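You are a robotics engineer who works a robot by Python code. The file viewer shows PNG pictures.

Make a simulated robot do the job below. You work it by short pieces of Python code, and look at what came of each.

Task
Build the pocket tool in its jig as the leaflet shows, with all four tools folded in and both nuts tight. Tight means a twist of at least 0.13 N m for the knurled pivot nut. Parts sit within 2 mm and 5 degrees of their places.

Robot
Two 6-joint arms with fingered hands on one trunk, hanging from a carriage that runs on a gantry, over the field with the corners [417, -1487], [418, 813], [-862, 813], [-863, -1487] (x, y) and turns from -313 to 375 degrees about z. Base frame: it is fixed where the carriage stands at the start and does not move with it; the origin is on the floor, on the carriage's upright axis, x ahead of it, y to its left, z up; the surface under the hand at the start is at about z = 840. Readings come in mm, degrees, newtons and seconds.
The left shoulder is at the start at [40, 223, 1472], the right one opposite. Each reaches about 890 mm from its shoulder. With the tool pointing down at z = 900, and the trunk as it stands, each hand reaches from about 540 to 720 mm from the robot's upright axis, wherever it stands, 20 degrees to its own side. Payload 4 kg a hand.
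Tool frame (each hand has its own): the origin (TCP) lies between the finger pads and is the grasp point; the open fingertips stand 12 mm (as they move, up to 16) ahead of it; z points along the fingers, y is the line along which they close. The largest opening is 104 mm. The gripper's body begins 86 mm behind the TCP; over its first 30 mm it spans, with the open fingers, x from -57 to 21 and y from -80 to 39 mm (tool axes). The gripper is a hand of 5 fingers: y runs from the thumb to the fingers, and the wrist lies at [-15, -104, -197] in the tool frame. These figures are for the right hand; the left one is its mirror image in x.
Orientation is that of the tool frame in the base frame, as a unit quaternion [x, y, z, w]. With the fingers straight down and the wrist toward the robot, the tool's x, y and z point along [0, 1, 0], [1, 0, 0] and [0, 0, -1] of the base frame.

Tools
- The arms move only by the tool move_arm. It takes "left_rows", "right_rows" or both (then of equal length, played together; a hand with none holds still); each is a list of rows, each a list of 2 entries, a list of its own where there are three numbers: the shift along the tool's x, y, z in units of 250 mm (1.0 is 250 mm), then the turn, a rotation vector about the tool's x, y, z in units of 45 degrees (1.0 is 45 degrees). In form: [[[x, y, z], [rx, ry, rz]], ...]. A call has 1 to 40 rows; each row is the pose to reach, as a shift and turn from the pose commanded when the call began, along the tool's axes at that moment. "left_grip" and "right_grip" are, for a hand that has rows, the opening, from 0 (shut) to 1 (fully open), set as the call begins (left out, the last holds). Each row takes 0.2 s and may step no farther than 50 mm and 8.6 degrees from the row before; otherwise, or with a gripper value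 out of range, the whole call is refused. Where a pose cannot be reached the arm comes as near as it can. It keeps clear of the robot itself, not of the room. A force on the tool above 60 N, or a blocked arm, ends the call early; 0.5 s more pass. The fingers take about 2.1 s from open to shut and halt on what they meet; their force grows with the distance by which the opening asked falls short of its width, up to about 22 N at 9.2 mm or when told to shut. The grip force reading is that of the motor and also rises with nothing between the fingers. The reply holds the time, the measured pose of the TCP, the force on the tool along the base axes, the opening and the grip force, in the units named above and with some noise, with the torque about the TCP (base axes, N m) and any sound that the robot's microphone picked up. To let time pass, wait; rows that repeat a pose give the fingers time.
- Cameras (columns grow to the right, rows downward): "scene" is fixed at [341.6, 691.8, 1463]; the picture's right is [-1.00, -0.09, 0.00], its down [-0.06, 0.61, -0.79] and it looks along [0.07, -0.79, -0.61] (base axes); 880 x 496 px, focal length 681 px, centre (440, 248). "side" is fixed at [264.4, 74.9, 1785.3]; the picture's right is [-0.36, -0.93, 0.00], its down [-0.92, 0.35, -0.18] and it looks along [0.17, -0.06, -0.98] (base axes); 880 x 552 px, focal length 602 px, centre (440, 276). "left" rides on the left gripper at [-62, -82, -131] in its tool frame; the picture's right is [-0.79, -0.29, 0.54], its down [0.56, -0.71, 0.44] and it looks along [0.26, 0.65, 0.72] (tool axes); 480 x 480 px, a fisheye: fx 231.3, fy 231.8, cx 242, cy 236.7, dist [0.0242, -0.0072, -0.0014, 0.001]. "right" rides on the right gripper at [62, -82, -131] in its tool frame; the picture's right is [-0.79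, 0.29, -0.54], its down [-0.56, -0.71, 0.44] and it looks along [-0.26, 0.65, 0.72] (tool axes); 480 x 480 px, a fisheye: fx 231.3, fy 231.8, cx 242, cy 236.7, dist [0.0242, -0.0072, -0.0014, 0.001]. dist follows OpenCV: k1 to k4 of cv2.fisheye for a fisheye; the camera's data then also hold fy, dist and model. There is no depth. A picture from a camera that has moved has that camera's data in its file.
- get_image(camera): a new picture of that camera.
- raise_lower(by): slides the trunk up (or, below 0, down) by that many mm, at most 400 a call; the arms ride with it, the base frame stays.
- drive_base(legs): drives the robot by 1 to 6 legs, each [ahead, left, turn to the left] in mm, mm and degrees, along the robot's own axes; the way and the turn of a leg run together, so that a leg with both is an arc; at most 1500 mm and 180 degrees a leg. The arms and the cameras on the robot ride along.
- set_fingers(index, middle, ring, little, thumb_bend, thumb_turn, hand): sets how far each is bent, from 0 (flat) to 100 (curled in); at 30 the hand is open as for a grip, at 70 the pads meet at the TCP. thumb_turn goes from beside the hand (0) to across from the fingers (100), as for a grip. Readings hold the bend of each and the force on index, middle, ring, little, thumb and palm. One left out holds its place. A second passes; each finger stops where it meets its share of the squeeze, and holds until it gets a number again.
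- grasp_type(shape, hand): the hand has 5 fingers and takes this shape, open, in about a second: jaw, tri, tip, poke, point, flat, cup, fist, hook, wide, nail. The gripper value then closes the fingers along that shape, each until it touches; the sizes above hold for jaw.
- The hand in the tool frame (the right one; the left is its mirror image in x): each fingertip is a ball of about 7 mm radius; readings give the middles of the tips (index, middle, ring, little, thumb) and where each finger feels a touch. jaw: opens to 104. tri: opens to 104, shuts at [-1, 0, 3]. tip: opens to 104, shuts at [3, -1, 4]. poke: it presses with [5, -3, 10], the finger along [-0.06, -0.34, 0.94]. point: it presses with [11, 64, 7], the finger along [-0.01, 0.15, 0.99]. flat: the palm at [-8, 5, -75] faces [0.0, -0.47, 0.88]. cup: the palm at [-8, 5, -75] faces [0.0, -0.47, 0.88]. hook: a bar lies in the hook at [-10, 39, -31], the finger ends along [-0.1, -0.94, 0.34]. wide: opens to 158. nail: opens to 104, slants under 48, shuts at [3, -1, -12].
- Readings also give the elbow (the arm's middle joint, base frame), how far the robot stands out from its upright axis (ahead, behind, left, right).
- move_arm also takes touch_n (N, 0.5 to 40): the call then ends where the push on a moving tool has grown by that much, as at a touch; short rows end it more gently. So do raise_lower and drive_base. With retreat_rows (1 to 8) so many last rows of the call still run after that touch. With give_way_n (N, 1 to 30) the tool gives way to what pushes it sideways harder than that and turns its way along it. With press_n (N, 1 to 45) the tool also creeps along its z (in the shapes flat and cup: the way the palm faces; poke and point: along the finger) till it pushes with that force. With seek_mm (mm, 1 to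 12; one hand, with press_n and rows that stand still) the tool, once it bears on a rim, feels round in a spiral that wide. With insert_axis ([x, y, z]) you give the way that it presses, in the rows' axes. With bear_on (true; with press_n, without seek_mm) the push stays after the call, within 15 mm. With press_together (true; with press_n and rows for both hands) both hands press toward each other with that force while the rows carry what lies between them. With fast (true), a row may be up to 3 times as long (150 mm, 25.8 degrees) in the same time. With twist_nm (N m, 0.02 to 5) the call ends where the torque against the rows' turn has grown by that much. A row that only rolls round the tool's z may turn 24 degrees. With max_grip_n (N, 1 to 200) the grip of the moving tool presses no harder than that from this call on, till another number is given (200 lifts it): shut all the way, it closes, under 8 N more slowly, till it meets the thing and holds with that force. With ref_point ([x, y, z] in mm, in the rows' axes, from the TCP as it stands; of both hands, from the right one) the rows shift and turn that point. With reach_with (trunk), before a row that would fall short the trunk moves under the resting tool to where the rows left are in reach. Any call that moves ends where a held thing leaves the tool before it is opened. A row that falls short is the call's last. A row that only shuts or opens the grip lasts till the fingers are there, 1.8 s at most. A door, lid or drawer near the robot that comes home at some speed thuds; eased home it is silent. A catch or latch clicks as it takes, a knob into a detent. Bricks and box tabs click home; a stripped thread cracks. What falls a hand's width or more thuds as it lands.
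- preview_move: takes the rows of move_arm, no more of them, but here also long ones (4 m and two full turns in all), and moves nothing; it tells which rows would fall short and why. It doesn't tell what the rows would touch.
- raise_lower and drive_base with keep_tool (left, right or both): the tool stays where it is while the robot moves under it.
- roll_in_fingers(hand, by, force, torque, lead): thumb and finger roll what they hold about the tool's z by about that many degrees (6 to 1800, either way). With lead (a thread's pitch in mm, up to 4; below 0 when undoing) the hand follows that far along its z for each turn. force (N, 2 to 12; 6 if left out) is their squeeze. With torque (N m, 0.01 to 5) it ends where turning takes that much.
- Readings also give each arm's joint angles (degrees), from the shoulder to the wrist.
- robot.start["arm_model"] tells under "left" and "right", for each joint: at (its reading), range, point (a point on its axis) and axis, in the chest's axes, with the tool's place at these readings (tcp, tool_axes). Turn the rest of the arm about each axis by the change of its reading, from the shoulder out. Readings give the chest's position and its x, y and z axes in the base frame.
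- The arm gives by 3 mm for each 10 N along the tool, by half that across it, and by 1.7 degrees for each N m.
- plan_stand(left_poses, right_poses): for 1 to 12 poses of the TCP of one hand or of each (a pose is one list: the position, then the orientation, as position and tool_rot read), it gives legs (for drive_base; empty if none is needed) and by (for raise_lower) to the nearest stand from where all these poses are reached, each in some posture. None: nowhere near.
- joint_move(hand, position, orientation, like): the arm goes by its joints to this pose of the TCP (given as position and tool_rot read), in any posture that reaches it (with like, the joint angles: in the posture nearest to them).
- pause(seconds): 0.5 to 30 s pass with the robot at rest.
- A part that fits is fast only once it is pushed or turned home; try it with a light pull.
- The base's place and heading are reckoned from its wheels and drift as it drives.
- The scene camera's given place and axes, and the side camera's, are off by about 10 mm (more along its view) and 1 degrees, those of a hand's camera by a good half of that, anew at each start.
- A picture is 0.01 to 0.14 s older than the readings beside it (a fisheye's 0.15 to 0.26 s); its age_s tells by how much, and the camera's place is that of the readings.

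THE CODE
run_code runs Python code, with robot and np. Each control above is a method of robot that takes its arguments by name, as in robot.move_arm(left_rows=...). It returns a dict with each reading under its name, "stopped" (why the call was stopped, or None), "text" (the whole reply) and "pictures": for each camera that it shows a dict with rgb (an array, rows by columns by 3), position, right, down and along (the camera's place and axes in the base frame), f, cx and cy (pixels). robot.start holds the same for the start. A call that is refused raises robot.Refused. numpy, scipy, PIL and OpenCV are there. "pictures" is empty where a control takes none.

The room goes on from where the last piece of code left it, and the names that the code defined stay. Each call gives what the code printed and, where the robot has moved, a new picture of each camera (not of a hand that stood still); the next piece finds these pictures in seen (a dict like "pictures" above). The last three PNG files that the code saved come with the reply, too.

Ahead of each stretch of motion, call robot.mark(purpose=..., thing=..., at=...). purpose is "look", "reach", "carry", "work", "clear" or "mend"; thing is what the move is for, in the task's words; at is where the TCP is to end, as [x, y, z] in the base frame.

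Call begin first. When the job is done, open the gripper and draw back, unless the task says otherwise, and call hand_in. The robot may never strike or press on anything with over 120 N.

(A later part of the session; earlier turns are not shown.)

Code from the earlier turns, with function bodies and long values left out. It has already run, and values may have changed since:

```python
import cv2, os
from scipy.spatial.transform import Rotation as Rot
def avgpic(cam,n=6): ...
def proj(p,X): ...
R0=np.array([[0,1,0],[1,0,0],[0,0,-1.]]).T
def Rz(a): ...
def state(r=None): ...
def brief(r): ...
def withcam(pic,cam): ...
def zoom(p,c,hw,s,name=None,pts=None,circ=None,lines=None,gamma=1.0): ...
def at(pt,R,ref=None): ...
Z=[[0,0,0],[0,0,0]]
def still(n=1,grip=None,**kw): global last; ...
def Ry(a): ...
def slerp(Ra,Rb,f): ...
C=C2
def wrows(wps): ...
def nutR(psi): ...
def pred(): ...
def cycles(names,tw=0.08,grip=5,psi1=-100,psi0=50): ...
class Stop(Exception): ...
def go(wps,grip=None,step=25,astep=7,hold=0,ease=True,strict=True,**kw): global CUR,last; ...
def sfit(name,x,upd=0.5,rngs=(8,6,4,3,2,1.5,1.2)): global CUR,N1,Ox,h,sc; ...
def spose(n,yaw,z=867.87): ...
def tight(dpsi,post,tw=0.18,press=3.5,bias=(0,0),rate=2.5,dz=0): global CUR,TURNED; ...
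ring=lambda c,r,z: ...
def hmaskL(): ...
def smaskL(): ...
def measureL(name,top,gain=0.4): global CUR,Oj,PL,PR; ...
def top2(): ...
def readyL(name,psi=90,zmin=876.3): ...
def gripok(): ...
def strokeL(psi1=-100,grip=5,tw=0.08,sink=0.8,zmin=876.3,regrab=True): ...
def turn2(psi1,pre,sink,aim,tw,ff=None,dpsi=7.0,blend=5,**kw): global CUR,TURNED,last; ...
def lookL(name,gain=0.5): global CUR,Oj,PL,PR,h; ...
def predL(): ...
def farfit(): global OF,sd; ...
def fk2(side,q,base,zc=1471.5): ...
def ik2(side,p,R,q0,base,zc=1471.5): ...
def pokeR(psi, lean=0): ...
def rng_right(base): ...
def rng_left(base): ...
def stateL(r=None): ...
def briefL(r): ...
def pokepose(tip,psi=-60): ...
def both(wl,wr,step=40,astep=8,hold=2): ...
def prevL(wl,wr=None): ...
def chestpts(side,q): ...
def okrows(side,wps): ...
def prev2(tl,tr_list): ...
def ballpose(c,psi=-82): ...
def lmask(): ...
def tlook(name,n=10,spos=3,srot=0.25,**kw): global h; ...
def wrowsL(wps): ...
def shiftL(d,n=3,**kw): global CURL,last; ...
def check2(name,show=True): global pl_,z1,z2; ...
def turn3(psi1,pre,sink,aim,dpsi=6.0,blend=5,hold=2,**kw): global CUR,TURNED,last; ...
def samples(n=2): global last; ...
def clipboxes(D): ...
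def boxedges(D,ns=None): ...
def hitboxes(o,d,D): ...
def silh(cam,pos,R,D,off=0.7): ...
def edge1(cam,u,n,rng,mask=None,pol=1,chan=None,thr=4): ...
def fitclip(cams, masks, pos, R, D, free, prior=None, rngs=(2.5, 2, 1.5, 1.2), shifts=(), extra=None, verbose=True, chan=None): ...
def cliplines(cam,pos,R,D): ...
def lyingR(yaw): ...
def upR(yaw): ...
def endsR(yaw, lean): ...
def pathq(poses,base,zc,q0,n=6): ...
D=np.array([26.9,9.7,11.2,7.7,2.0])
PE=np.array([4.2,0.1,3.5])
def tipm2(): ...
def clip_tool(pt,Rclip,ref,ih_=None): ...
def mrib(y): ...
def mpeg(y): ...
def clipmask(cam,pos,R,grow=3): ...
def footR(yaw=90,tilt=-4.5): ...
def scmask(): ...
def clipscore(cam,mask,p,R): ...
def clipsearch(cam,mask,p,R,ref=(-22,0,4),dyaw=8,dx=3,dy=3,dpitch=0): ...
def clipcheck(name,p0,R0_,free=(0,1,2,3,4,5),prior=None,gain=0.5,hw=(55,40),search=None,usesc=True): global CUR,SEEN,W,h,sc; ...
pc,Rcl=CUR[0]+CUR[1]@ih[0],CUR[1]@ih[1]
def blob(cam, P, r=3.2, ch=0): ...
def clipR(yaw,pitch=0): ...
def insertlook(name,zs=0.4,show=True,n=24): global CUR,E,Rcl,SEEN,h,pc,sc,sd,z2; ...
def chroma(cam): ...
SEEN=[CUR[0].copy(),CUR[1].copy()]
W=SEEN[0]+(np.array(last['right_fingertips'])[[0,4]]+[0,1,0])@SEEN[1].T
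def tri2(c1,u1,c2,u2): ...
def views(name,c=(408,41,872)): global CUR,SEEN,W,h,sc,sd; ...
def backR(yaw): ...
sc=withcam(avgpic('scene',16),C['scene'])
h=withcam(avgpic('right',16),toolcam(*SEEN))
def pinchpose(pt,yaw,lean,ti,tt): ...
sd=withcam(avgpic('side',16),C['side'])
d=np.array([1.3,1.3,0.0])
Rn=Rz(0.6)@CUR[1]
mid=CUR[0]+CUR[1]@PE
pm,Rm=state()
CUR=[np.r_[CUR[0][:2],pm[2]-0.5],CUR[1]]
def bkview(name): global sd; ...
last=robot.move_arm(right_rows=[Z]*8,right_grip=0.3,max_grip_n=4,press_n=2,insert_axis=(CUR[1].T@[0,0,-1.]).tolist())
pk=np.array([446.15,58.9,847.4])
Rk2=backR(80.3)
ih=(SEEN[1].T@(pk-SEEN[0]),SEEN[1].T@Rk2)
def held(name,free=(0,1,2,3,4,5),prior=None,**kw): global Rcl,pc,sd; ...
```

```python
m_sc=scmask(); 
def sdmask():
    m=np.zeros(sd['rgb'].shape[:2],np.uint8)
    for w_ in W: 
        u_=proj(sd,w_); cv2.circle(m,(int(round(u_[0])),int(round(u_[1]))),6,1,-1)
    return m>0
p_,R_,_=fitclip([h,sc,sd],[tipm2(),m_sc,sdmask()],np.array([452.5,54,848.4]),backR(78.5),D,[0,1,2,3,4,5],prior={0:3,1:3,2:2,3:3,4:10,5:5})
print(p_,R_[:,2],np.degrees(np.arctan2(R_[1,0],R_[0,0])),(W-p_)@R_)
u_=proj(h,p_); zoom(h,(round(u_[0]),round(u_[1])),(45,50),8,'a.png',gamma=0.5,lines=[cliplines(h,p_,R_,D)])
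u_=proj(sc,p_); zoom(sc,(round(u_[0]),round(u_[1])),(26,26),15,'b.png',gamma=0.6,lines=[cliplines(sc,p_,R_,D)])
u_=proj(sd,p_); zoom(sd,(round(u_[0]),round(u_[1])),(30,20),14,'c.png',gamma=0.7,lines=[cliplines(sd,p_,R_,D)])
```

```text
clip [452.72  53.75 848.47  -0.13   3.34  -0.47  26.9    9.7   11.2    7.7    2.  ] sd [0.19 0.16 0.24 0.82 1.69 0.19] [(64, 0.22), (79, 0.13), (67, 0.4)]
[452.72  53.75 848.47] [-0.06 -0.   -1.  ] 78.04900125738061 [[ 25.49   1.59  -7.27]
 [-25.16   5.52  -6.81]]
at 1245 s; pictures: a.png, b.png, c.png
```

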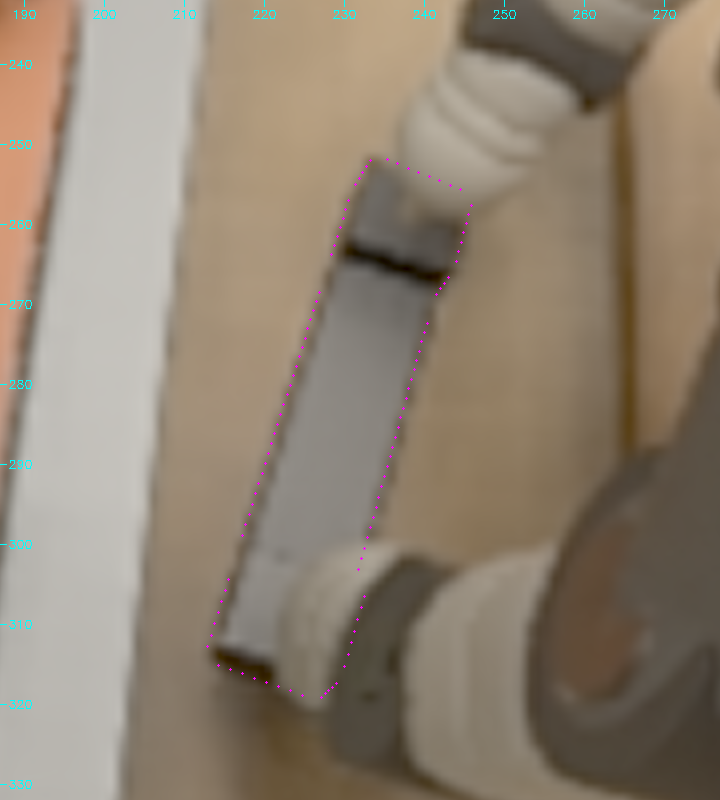

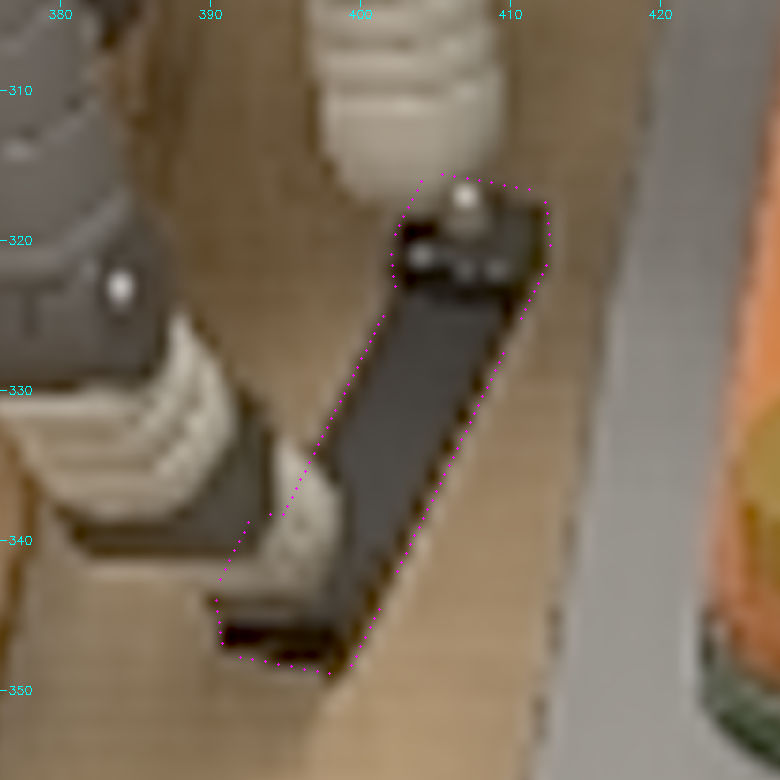

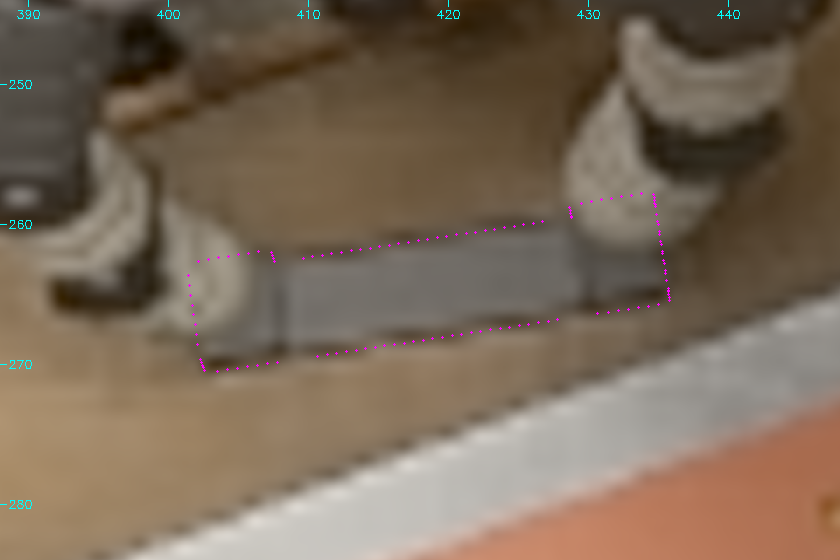

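```python
pk=np.array([452.7,53.75,848.4]); Rk2=backR(78.05)
def carryrot(p,dyaw): return (np.array(p,float)+Rz(dyaw)@(CUR[0]-pk),Rz(dyaw)@CUR[1])
wps=[carryrot([456,20,848.4],3),carryrot([456,-25,848.4],7),carryrot([453,-58,848.4],9)]
print(robot.preview_move(right_rows=wrows(wps))['text'])
robot.mark(purpose='mend',thing='clip',at=np.round(wps[-1][0]).tolist())
ih=(CUR[1].T@(pk-CUR[0]),CUR[1].T@Rk2)
go(wps,step=8,hold=1,strict=False,press_n=2,insert_axis=(CUR[1].T@[0,0,-1.]).tolist()); print(last.get('right_touch'))
```

```text
every row is in reach
right fingertips at the last pose, as now bent (base frame): [[455.0, -32.0, 855.0], [487.0, -60.0, 906.0], [505.0, -64.0, 907.0], [520.0, -70.0, 908.0], [457.0, -83.0, 854.0]]
t 1248.6 pos [461.2 -54.5 858.3] rpy [17.78  1.34 82.9 ] F [0.8, 0.8, 1.8]  T [-0.05, 0.03, 0.0] w 35.5 gf 2.8 ff [2.6, 0.1, 0.1, 0.0, 2.9, 0.0] stopped None
   tips [7.9, 22.3, 4.8] [-0.2, -26.9, 2.4] q [17.0, 21.0, 0.0, 58.4, 54.8, -96.9, -90.7]
   >> right joints allow a turn about the tool's z of: [230.0, -20.0]
[[5.5, 22.2, 9.6], None, None, None, [-0.4, -27.7, 11.3]]
at 1249 s; pictures: scene, right, side
```

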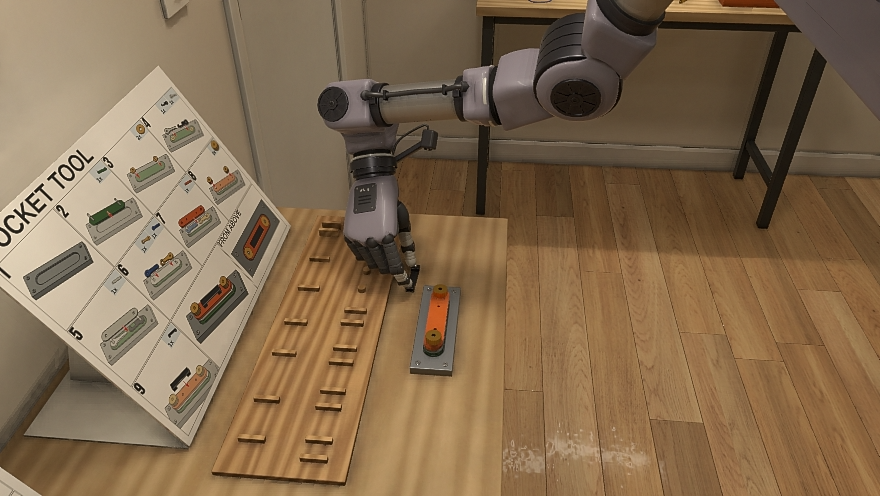

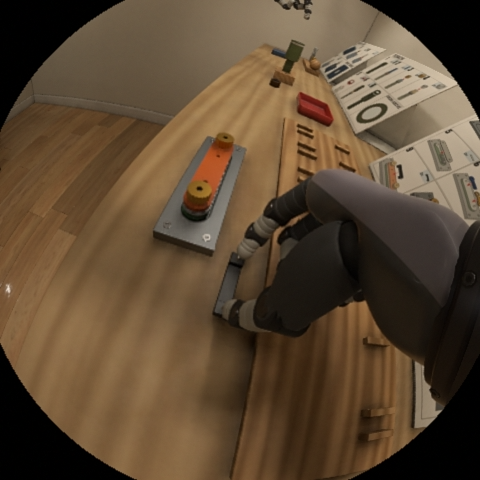

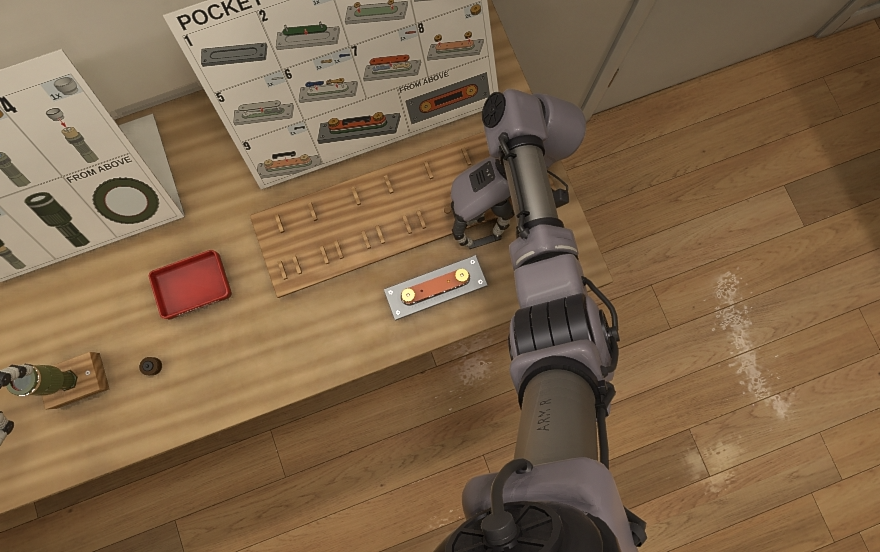

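```python
pm,Rm=state(); CUR=[np.r_[CUR[0][:2],CUR[0][2]+0.3],CUR[1]]
pk=np.array([453,-58,848.4]); Rk2=backR(87)
robot.mark(purpose='clear',thing='clip',at=np.round(CUR[0]+[0,0,12]).tolist())
still(1,grip=56/104)
Rn=Rz(-3-11)@R0
tgt=at([453,-58,888],Rn)
wps=[(CUR[0]+[0,0,14],CUR[1]),(0.5*(CUR[0]+tgt[0])+[0,0,16],slerp(CUR[1],Rn,0.4)),tgt]
print(robot.preview_move(right_rows=wrows(wps))['text'])
robot.mark(purpose='reach',thing='clip',at=np.round(tgt[0]).tolist())
go(wps,step=14,astep=8)
last=robot.grasp_type(shape='nail',hand='right'); brief(last)
tgt=at([453,-58,866],Rn)
go([tgt],grip=22/104,step=3,hold=1)
p_,R_=clipcheck('bk7',pk,Rk2,free=(0,1,5),prior={0:3,1:3,5:5},gain=0.75,hw=(60,55),search=dict(ref=(0,0,4),dyaw=5,dx=3,dy=3))
sd=withcam(avgpic('side',16),C['side']); u_=proj(sd,p_); zoom(sd,(round(u_[0]),round(u_[1])),(40,30),11,'c.png',gamma=0.7,lines=[cliplines(sd,p_,R_,D)],circ=[(W[0],7),(W[1],8)])
```

```text
t 1249.6 pos [461.3 -54.2 858.1] rpy [17.78  1.36 82.79] F [-0.1, 0.4, 0.5] [-0.2, 0.14, 0.82] T [0.0, -0.02, -0.01] w 54.5 gf 0.0 ff [0.0, 0.0, 0.0, 0.1, 0.1, 0.1] stopped None
   tips [8.5, 33.4, 4.1] [1.0, -35.6, 3.5] q [17.0, 21.0, 0.0, 58.4, 54.7, -96.8, -90.8]
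   >> right joints allow a turn about the tool's z of: [230.0, -20.0]
   touch None
every row is in reach
right fingertips at the last pose, as now bent (base frame): [[488.0, -62.0, 879.0], [446.0, -71.0, 930.0], [440.0, -86.0, 938.0], [433.0, -101.0, 945.0], [418.0, -54.0, 880.0]]
t 1253.0 pos [453.2 -61.7 882.7] rpy [  0.32   0.04 -14.06] F [0.3, -0.6, 0.5]  T [-0.03, -0.01, -0.01] w 54.6 gf 0.1 ff [0.0, 0.0, 0.0, 0.0, 0.0, 0.0] stopped None
   tips [8.5, 33.4, 4.1] [1.0, -35.6, 3.5] q [-20.6, 13.3, 0.0, 101.4, 0.0, -45.2, 21.5]
   >> right joints allow a turn about the tool's z of: [140.0, -150.0]
t 1253.9 pos [453.4 -61.9 882.8] rpy [  0.25  -0.05 -13.81] F [0.2, 0.2, 0.5]  T [0.01, 0.03, 0.02] w 104.0 gf 0.0 ff [0.0, 0.0, 0.0, 0.0, 0.1, 0.0] stopped None
   tips [11.8, 57.7, 2.8] [0.0, -58.6, 2.0] q [-20.5, 13.3, 0.0, 101.4, 0.1, -45.2, 21.3]
t 1256.4 pos [453.8 -63.5 859.8] rpy [  0.32   0.04 -13.81] F [0.7, -0.4, 0.1]  T [0.01, -0.01, 0.0] w 22.6 gf 0.1 ff [0.0, 0.1, 0.1, 0.0, 0.0, 0.1] stopped None
   tips [6.4, 16.8, -12.2] [1.6, -19.0, -12.9] q [-19.3, 12.4, 0.0, 96.3, -0.4, -41.3, 20.7]
   >> right joints allow a turn about the tool's z of: [160.0, -180.0]
loc d [0.12 0.04 0.62 0.12 0.17 0.03] sd [0.24 0.28 0.19] n 414 med 0.14 tool [453.59 -64.05 860.48] [  0.27   0.3  -13.77]
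   seen - expected [-0.23 -0.29 -1.61] [0.33 0.22 0.23]
clip [452.1  -58.08 848.4    0.     0.     0.22  26.9    9.7   11.2    7.7    2.  ] sd [0.07 0.11 0.28] [(72, 0.16)]
tips in clip frame [[-2.9, 20.5, -24.2], [-1.1, -15.5, -25.1]] pins [[450.84, -80.04, 851.4], [453.36, -36.12, 851.4]] h axis [ 0.  0. -1.] yaw 86.7163349400757
at 1256 s; pictures: scene, right, side, a.png, b.png, c.png
```

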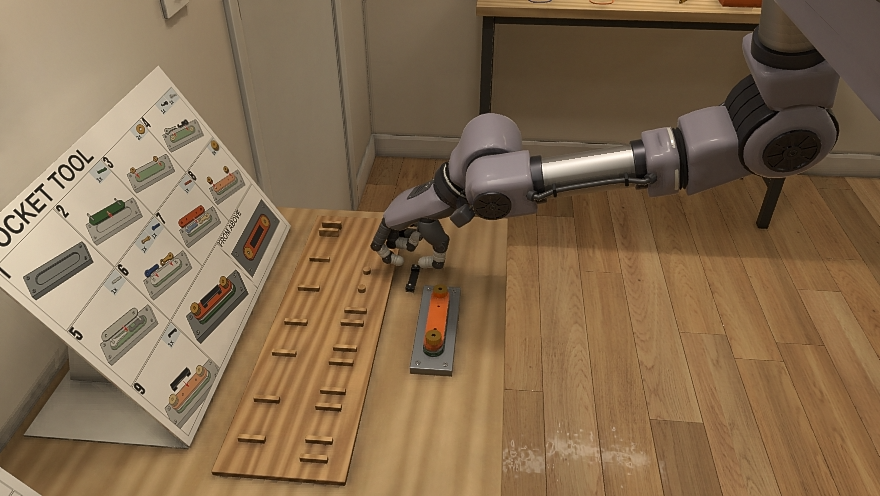

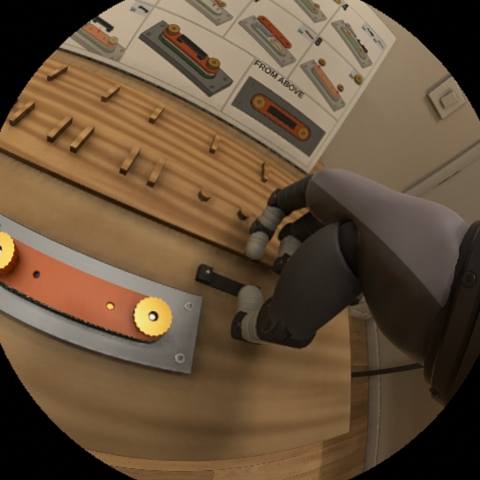

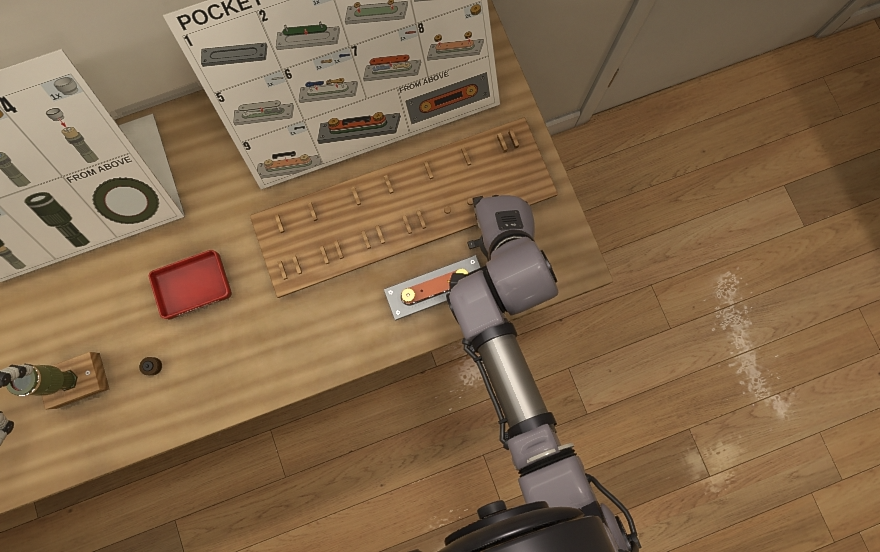

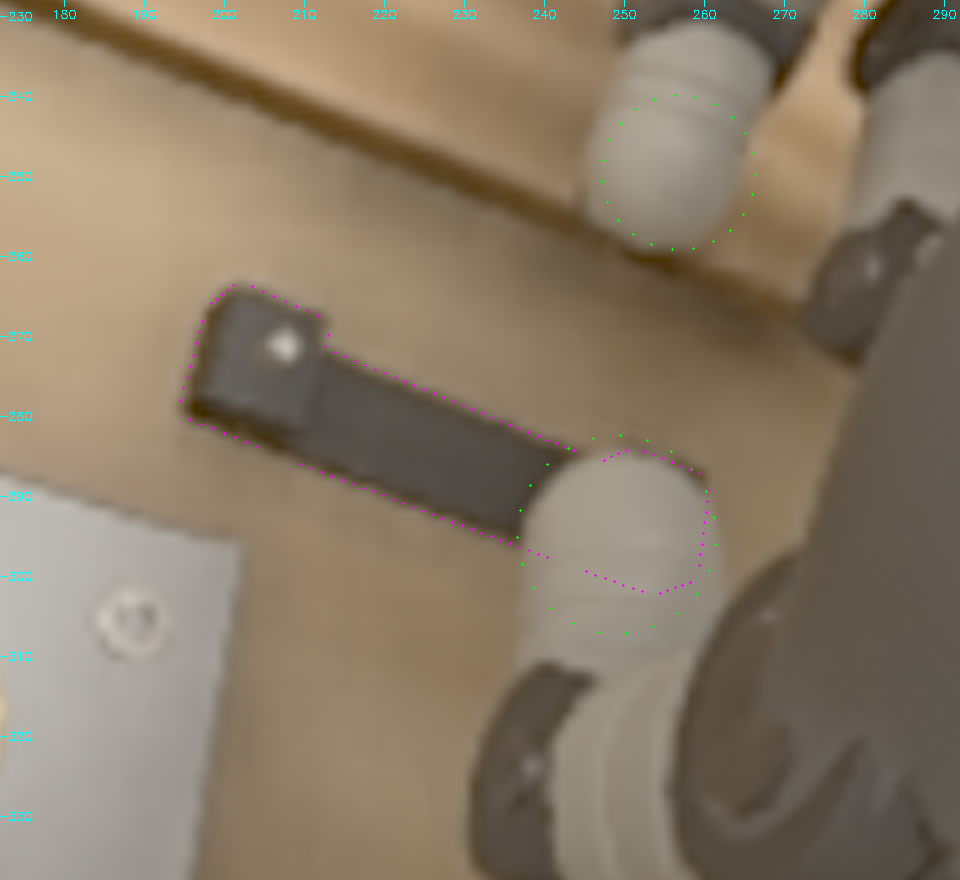

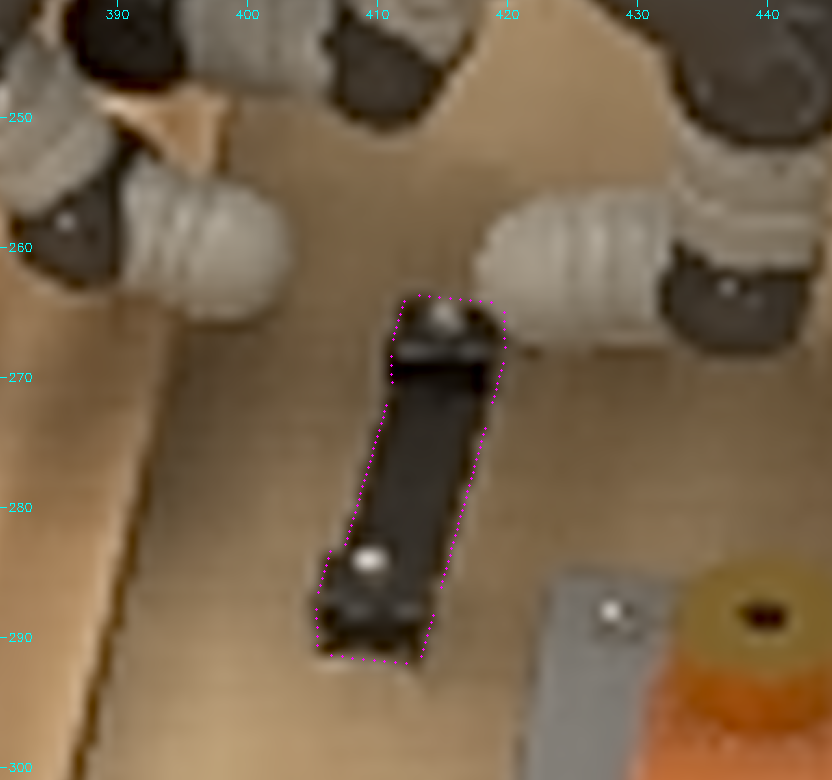

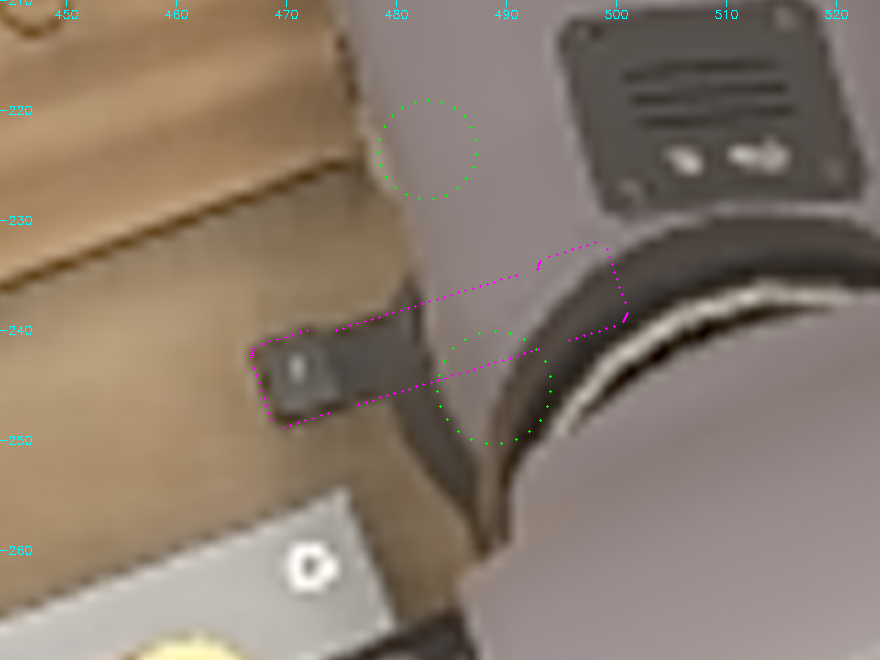

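```python
pk,Rk2=p_.copy(),R_.copy()
TIX=np.array([8.2,31.5,4.2])
Rn=Ry(5)@Rz(-5)@R0
print('thumb above index',(Rn@(np.array([0.3,-31.5,3.3])-TIX)))
b0=pk+Rk2@[9.5,14.5,0]; b0[2]=851.5
robot.mark(purpose='mend',thing='clip',at=np.round(b0-Rn@TIX).tolist())
wps=[at(b0+[2,0,16],slerp(CUR[1],Rn,0.6),TIX),at(b0+[0,0,8],Rn,TIX),at(b0,Rn,TIX)]
print([w[0]-CUR[0] for w in wps]); print(robot.preview_move(right_rows=wrows(wps))['text'])
go(wps,grip=49/104,step=5,astep=3,hold=0)
p_,R_=clipcheck('bk8',pk,Rk2,free=(0,1,5),prior={0:1,1:1,5:3},gain=0.75,hw=(60,55)); print(W)
```

```text
thumb above index [-63.13  -2.38   6.43]
[array([-16.62,  11.1 ,  12.53]), array([-18.13,   9.12,   5.6 ]), array([-18.13,   9.12,  -2.4 ])]
every row is in reach
right fingertips at the last pose, as now bent (base frame): [[453.0, -48.0, 869.0], [434.0, -63.0, 906.0], [429.0, -78.0, 914.0], [426.0, -94.0, 920.0], [417.0, -50.0, 873.0]]
t 1258.5 pos [434.1 -53.9 858.5] rpy [-0.13  4.78 -5.03] F [-0.1, 0.0, 0.0]  T [0.03, 0.01, -0.04] w 48.5 gf 0.1 ff [0.0, 0.2, 0.0, 0.0, 0.0, 0.1] stopped None
   tips [9.0, 30.9, -12.1] [-0.2, -32.2, -13.4] q [-20.3, 14.0, 0.0, 99.3, 8.7, -46.6, 8.1]
   >> right joints allow a turn about the tool's z of: [170.0, -150.0]
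loc d [ 2.1  -1.56 -2.28  0.06  0.07  0.09] sd [0.4  0.25 0.18] n 447 med 0.14 tool [434.3  -54.75 861.02] [-0.3   4.9  -4.88]
   seen - expected [-1.22  0.1   2.54] [ 0.13 -0.09  0.13]
clip [451.96 -57.61 848.4    0.     0.     0.19  26.9    9.7   11.2    7.7    2.  ] sd [0.05 0.09 0.18] [(112, 0.12)]
tips in clip frame [[9.9, 15.3, -21.9], [2.7, -47.7, -28.6]] pins [[450.77, -79.58, 851.4], [453.14, -35.65, 851.4]] h axis [ 0.  0. -1.] yaw 86.9058460840709
[[467.76 -48.52 870.3 ]
 [404.45 -52.33 877.04]]
at 1259 s; pictures: scene, right, side, a.png, b.png
```

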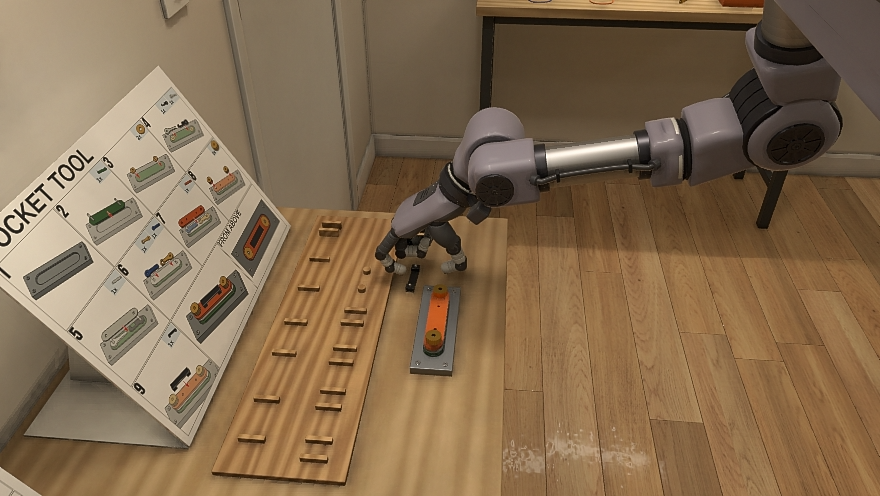

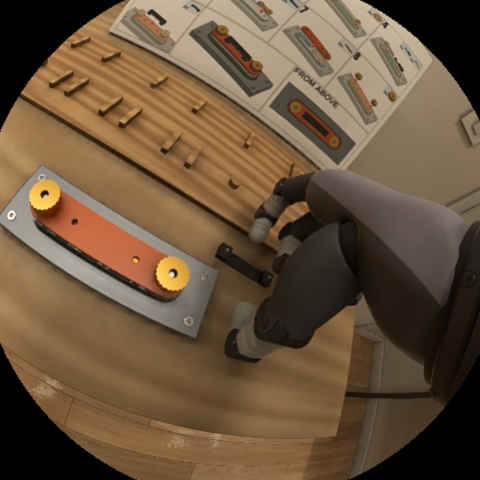

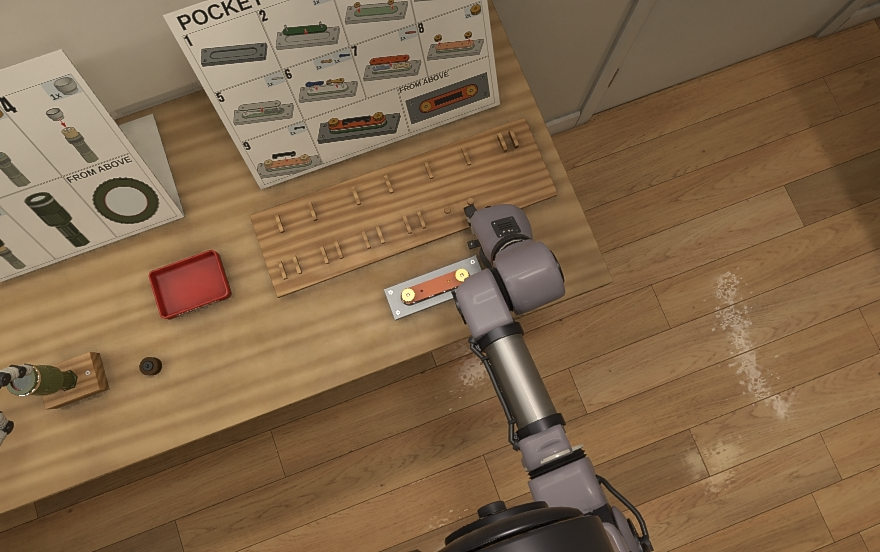

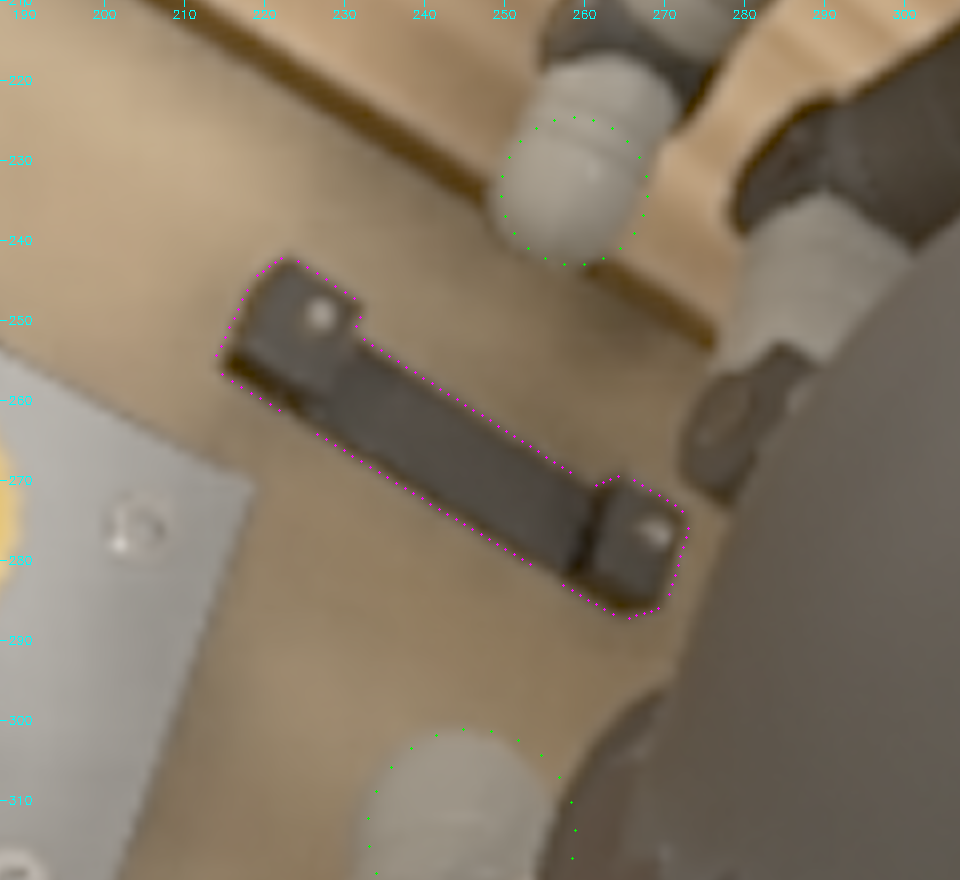

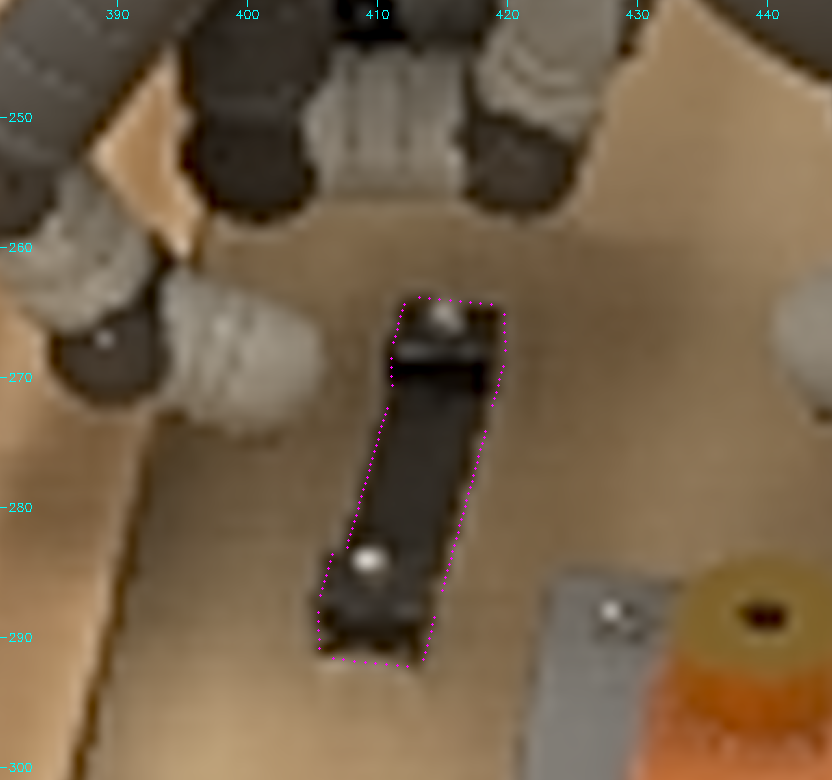

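```python
pk,Rk2=np.array([452.0,-57.8,848.4]),backR(86.8)
NI,NT=np.array([9.2,37,-9.5]),np.array([-0.2,-36.5,-10.5])
tgt=pinchpose(np.r_[pk[:2],862],86.8,0,NI,NT); print(tgt[0],Rot.from_matrix(tgt[1]@R0.T).as_euler('xyz',degrees=True))
wps=[(0.5*(CUR[0]+tgt[0])+[0,0,6],slerp(CUR[1],tgt[1],0.5)),(tgt[0]+[0,0,7],slerp(CUR[1],tgt[1],0.92)),tgt]
print(robot.preview_move(right_rows=wrows(wps))['text'])
robot.mark(purpose='reach',thing='clip',at=np.round(tgt[0]).tolist())
go(wps,grip=59/104,step=8,astep=7.5,hold=0)
p_,R_=clipcheck('bk9',pk,Rk2,free=(0,1,5),prior={0:1,1:1,5:3},gain=0.75,hw=(60,55)); print(W)
sd=withcam(avgpic('side',16),C['side']); u_=proj(sd,p_); zoom(sd,(round(u_[0]),round(u_[1])),(40,30),11,'c.png',gamma=0.7,lines=[cliplines(sd,p_,R_,D)],circ=[(W[0],7),(W[1],8)])
```

```text
[456.39 -58.73 851.99] [ 0.1  -0.77 79.51]
every row is in reach
right fingertips at the last pose, as now bent (base frame): [[453.0, -25.0, 862.0], [465.0, -63.0, 897.0], [481.0, -69.0, 905.0], [496.0, -75.0, 911.0], [451.0, -89.0, 863.0]]
t 1261.5 pos [456.7 -57.7 851.3] rpy [-0.17 -0.71 79.56] F [0.8, -0.8, 0.8]  T [0.0, 0.01, -0.01] w 58.8 gf 0.0 ff [0.1, 0.0, 0.0, 0.0, 0.0, 0.1] stopped None
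   tips [8.8, 36.1, -5.2] [-0.1, -36.5, -6.4] q [1.0, 26.5, 0.0, 77.9, 65.2, -79.9, -93.2]
   >> right joints allow a turn about the tool's z of: [250.0, -80.0]
loc d [ 1.43 -0.38 -0.37  0.15 -0.19 -0.57] sd [0.31 0.24 0.17] n 581 med 0.35 tool [458.86 -58.48 851.93] [-0.17 -0.85 78.99]
   seen - expected [ 2.47  0.25 -0.06] [ 0.03 -0.28 -0.53]
clip [452.26 -58.62 848.4    0.     0.     0.34  26.9    9.7   11.2    7.7    2.  ] sd [0.05 0.11 0.17] [(100, 0.17)]
tips in clip frame [[38.4, 3.1, -9.3], [-34.8, 1.6, -9.4]] pins [[451.17, -80.59, 851.4], [453.36, -36.65, 851.4]] h axis [ 0.  0. -1.] yaw 87.14356827706469
[[457.28 -20.45 857.65]
 [452.14 -93.43 857.8 ]]
at 1262 s; pictures: scene, right, side, a.png, b.png, c.png
```

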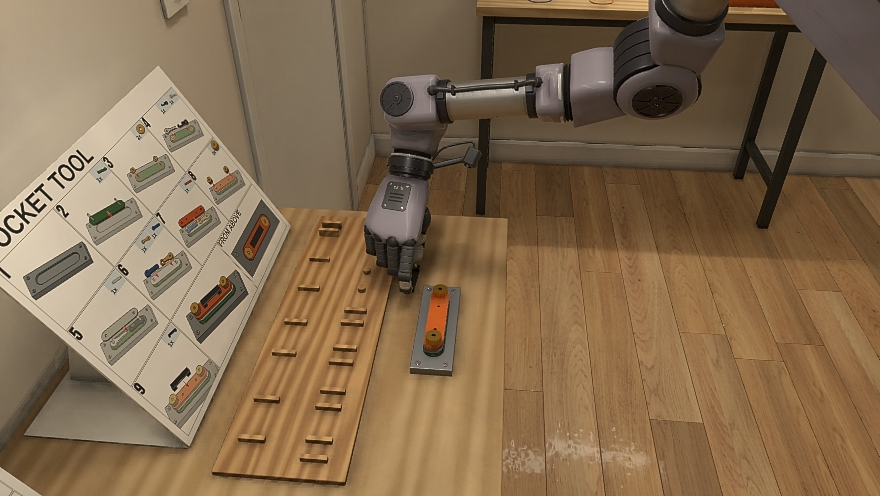

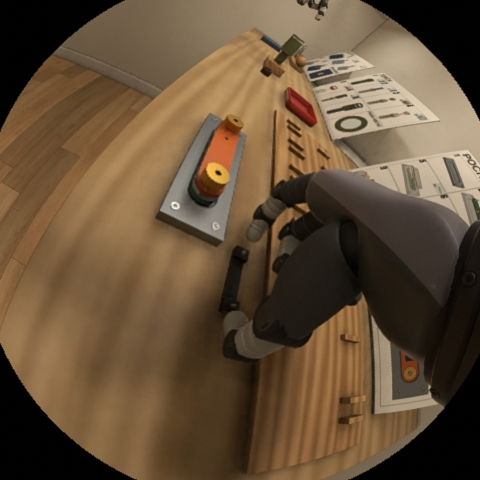

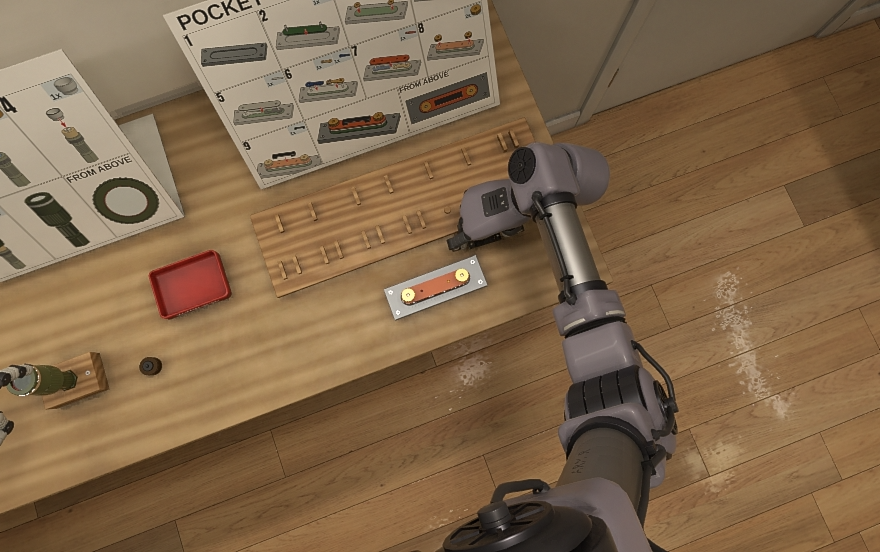

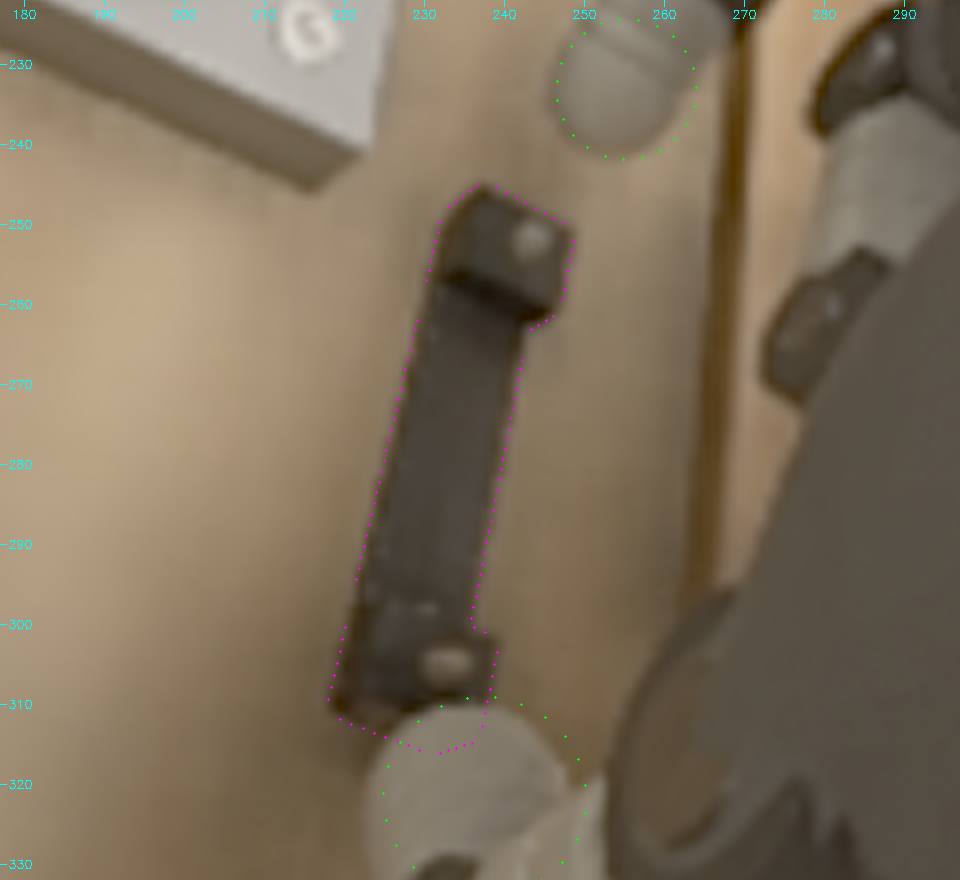

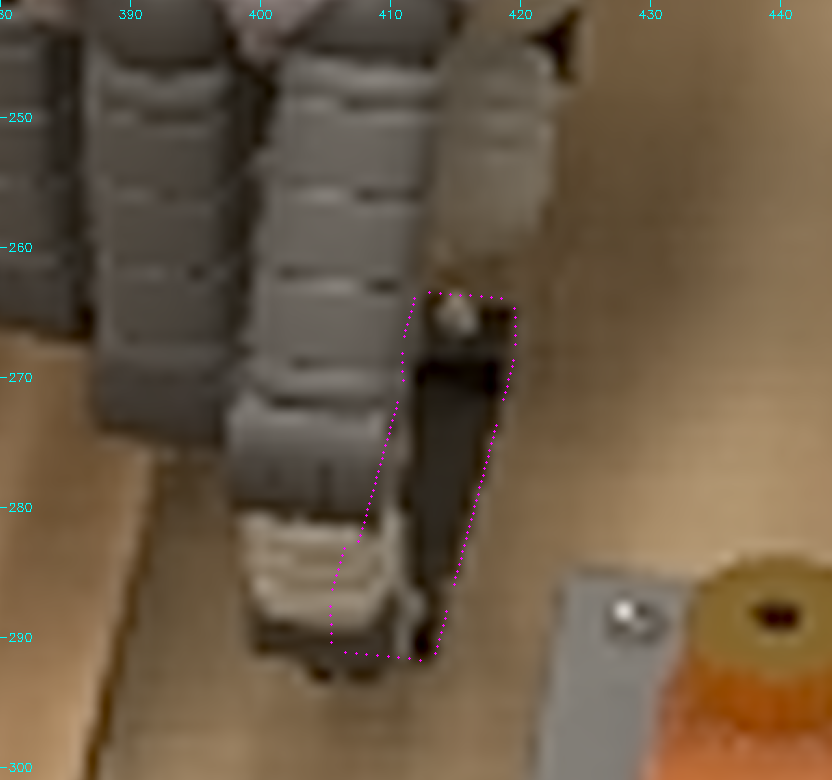

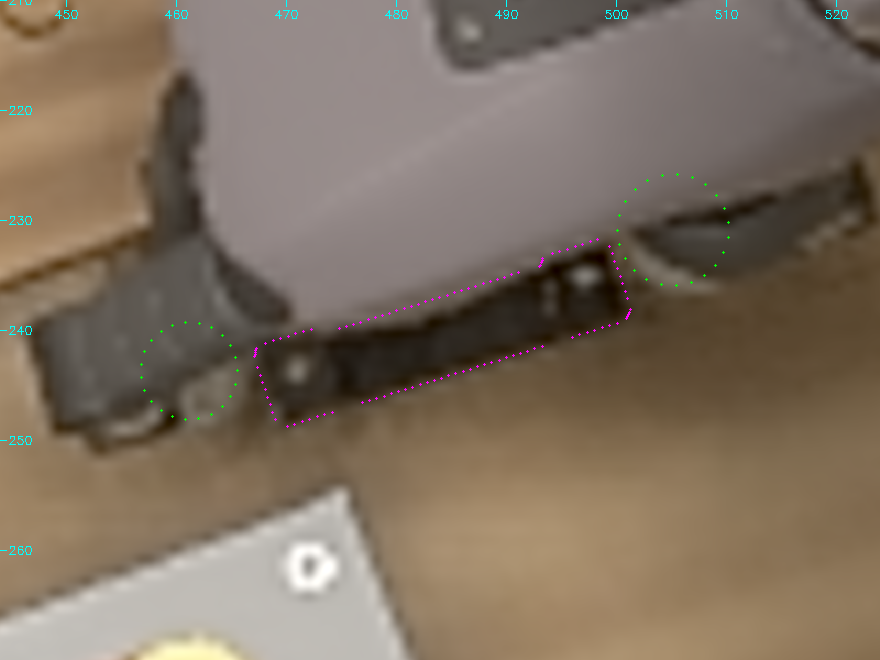

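```python
pk,Rk2=np.array([452.15,-58.2,848.4]),backR(87.0)
CUR=[SEEN[0].copy(),CUR[1]]
NI,NT=np.array([8.8,35.8,-6.8]),np.array([0.3,-34.2,-8.0])
tgt=pinchpose(np.r_[pk[:2]+[0.7,0],850.5],87.0,0,NI,NT); print(tgt[0]-CUR[0],np.degrees(Rot.from_matrix(tgt[1]@CUR[1].T).as_rotvec()))
go([(tgt[0]+[0,0,5],tgt[1]),tgt],step=3,hold=0,grip=55.7/104,strict=False,touch_n=4)
last=robot.move_arm(right_rows=[Z]*7,press_n=3,insert_axis=(CUR[1].T@[0,0,-1.]).tolist()); brief(last); print(last.get('right_touch'))
pm,Rm=state(); CUR=[np.r_[CUR[0][:2],pm[2]],CUR[1]]
p_,R_=bkview('bk10')
```

```text
[-1.66 -1.17 -8.85] [0.18 0.2  0.96]
t 1263.0 pos [455.2 -58.3 843.6] rpy [-0.28 -0.71 80.25] F [-0.1, 0.7, 2.6]  T [-0.01, 0.0, 0.0] w 56.4 gf 2.7 ff [2.1, 0.0, 0.0, 0.0, 1.5, 0.0] stopped None
   tips [9.3, 32.1, -6.4] [0.0, -32.9, -7.8] q [1.9, 25.9, 0.0, 75.6, 64.8, -79.8, -95.4]
   >> right joints allow a turn about the tool's z of: [250.0, -80.0]
t 1264.6 pos [455.5 -58.2 841.7] rpy [-0.3  -0.49 80.25] F [-0.5, 0.1, 2.9] [-0.03, -0.09, 2.19] T [-0.1, 0.01, 0.0] w 55.3 gf 0.4 ff [0.0, 0.1, 0.1, 0.1, 3.4, 0.0] stopped None
   tips [8.9, 32.7, -7.1] [0.5, -35.5, -8.1] q [1.9, 25.7, 0.0, 75.4, 64.5, -79.7, -95.4]
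   >> right joints allow a turn about the tool's z of: [250.0, -80.0]
[None, None, None, None, [4.3, -32.3, 1.3]]
loc d [ 0.11  2.3  -0.64 -0.54  0.01 -0.03] sd [0.24 0.21 0.15] n 569 med 0.22 tool [456.58 -60.19 841.55] [-0.12 -0.87 80.44]
   seen - expected [-0.62 -0.54 -0.15] [-0.14 -0.22  0.36]
clip [451.4  -58.93 848.4    0.     0.    -0.53  26.9    9.7   11.2    7.7    2.  ] sd [0.05 0.17 0.17] [(89, 0.14)]
tips in clip frame [[33.4, -0.1, -0.7], [-35.3, 1.1, -0.7]] pins [[450.05, -80.89, 851.4], [452.76, -36.97, 851.4]] h axis [ 0.  0. -1.] yaw 86.4693212649614
[[453.36 -25.59 849.14]
 [450.32 -94.24 849.12]] [[ 32.63  -0.5   -0.74]
 [-36.09   0.06  -0.72]]
touch world [447.15 -90.32 839.76]
at 1265 s; pictures: scene, right, side, a.png, c.png, b.png
```

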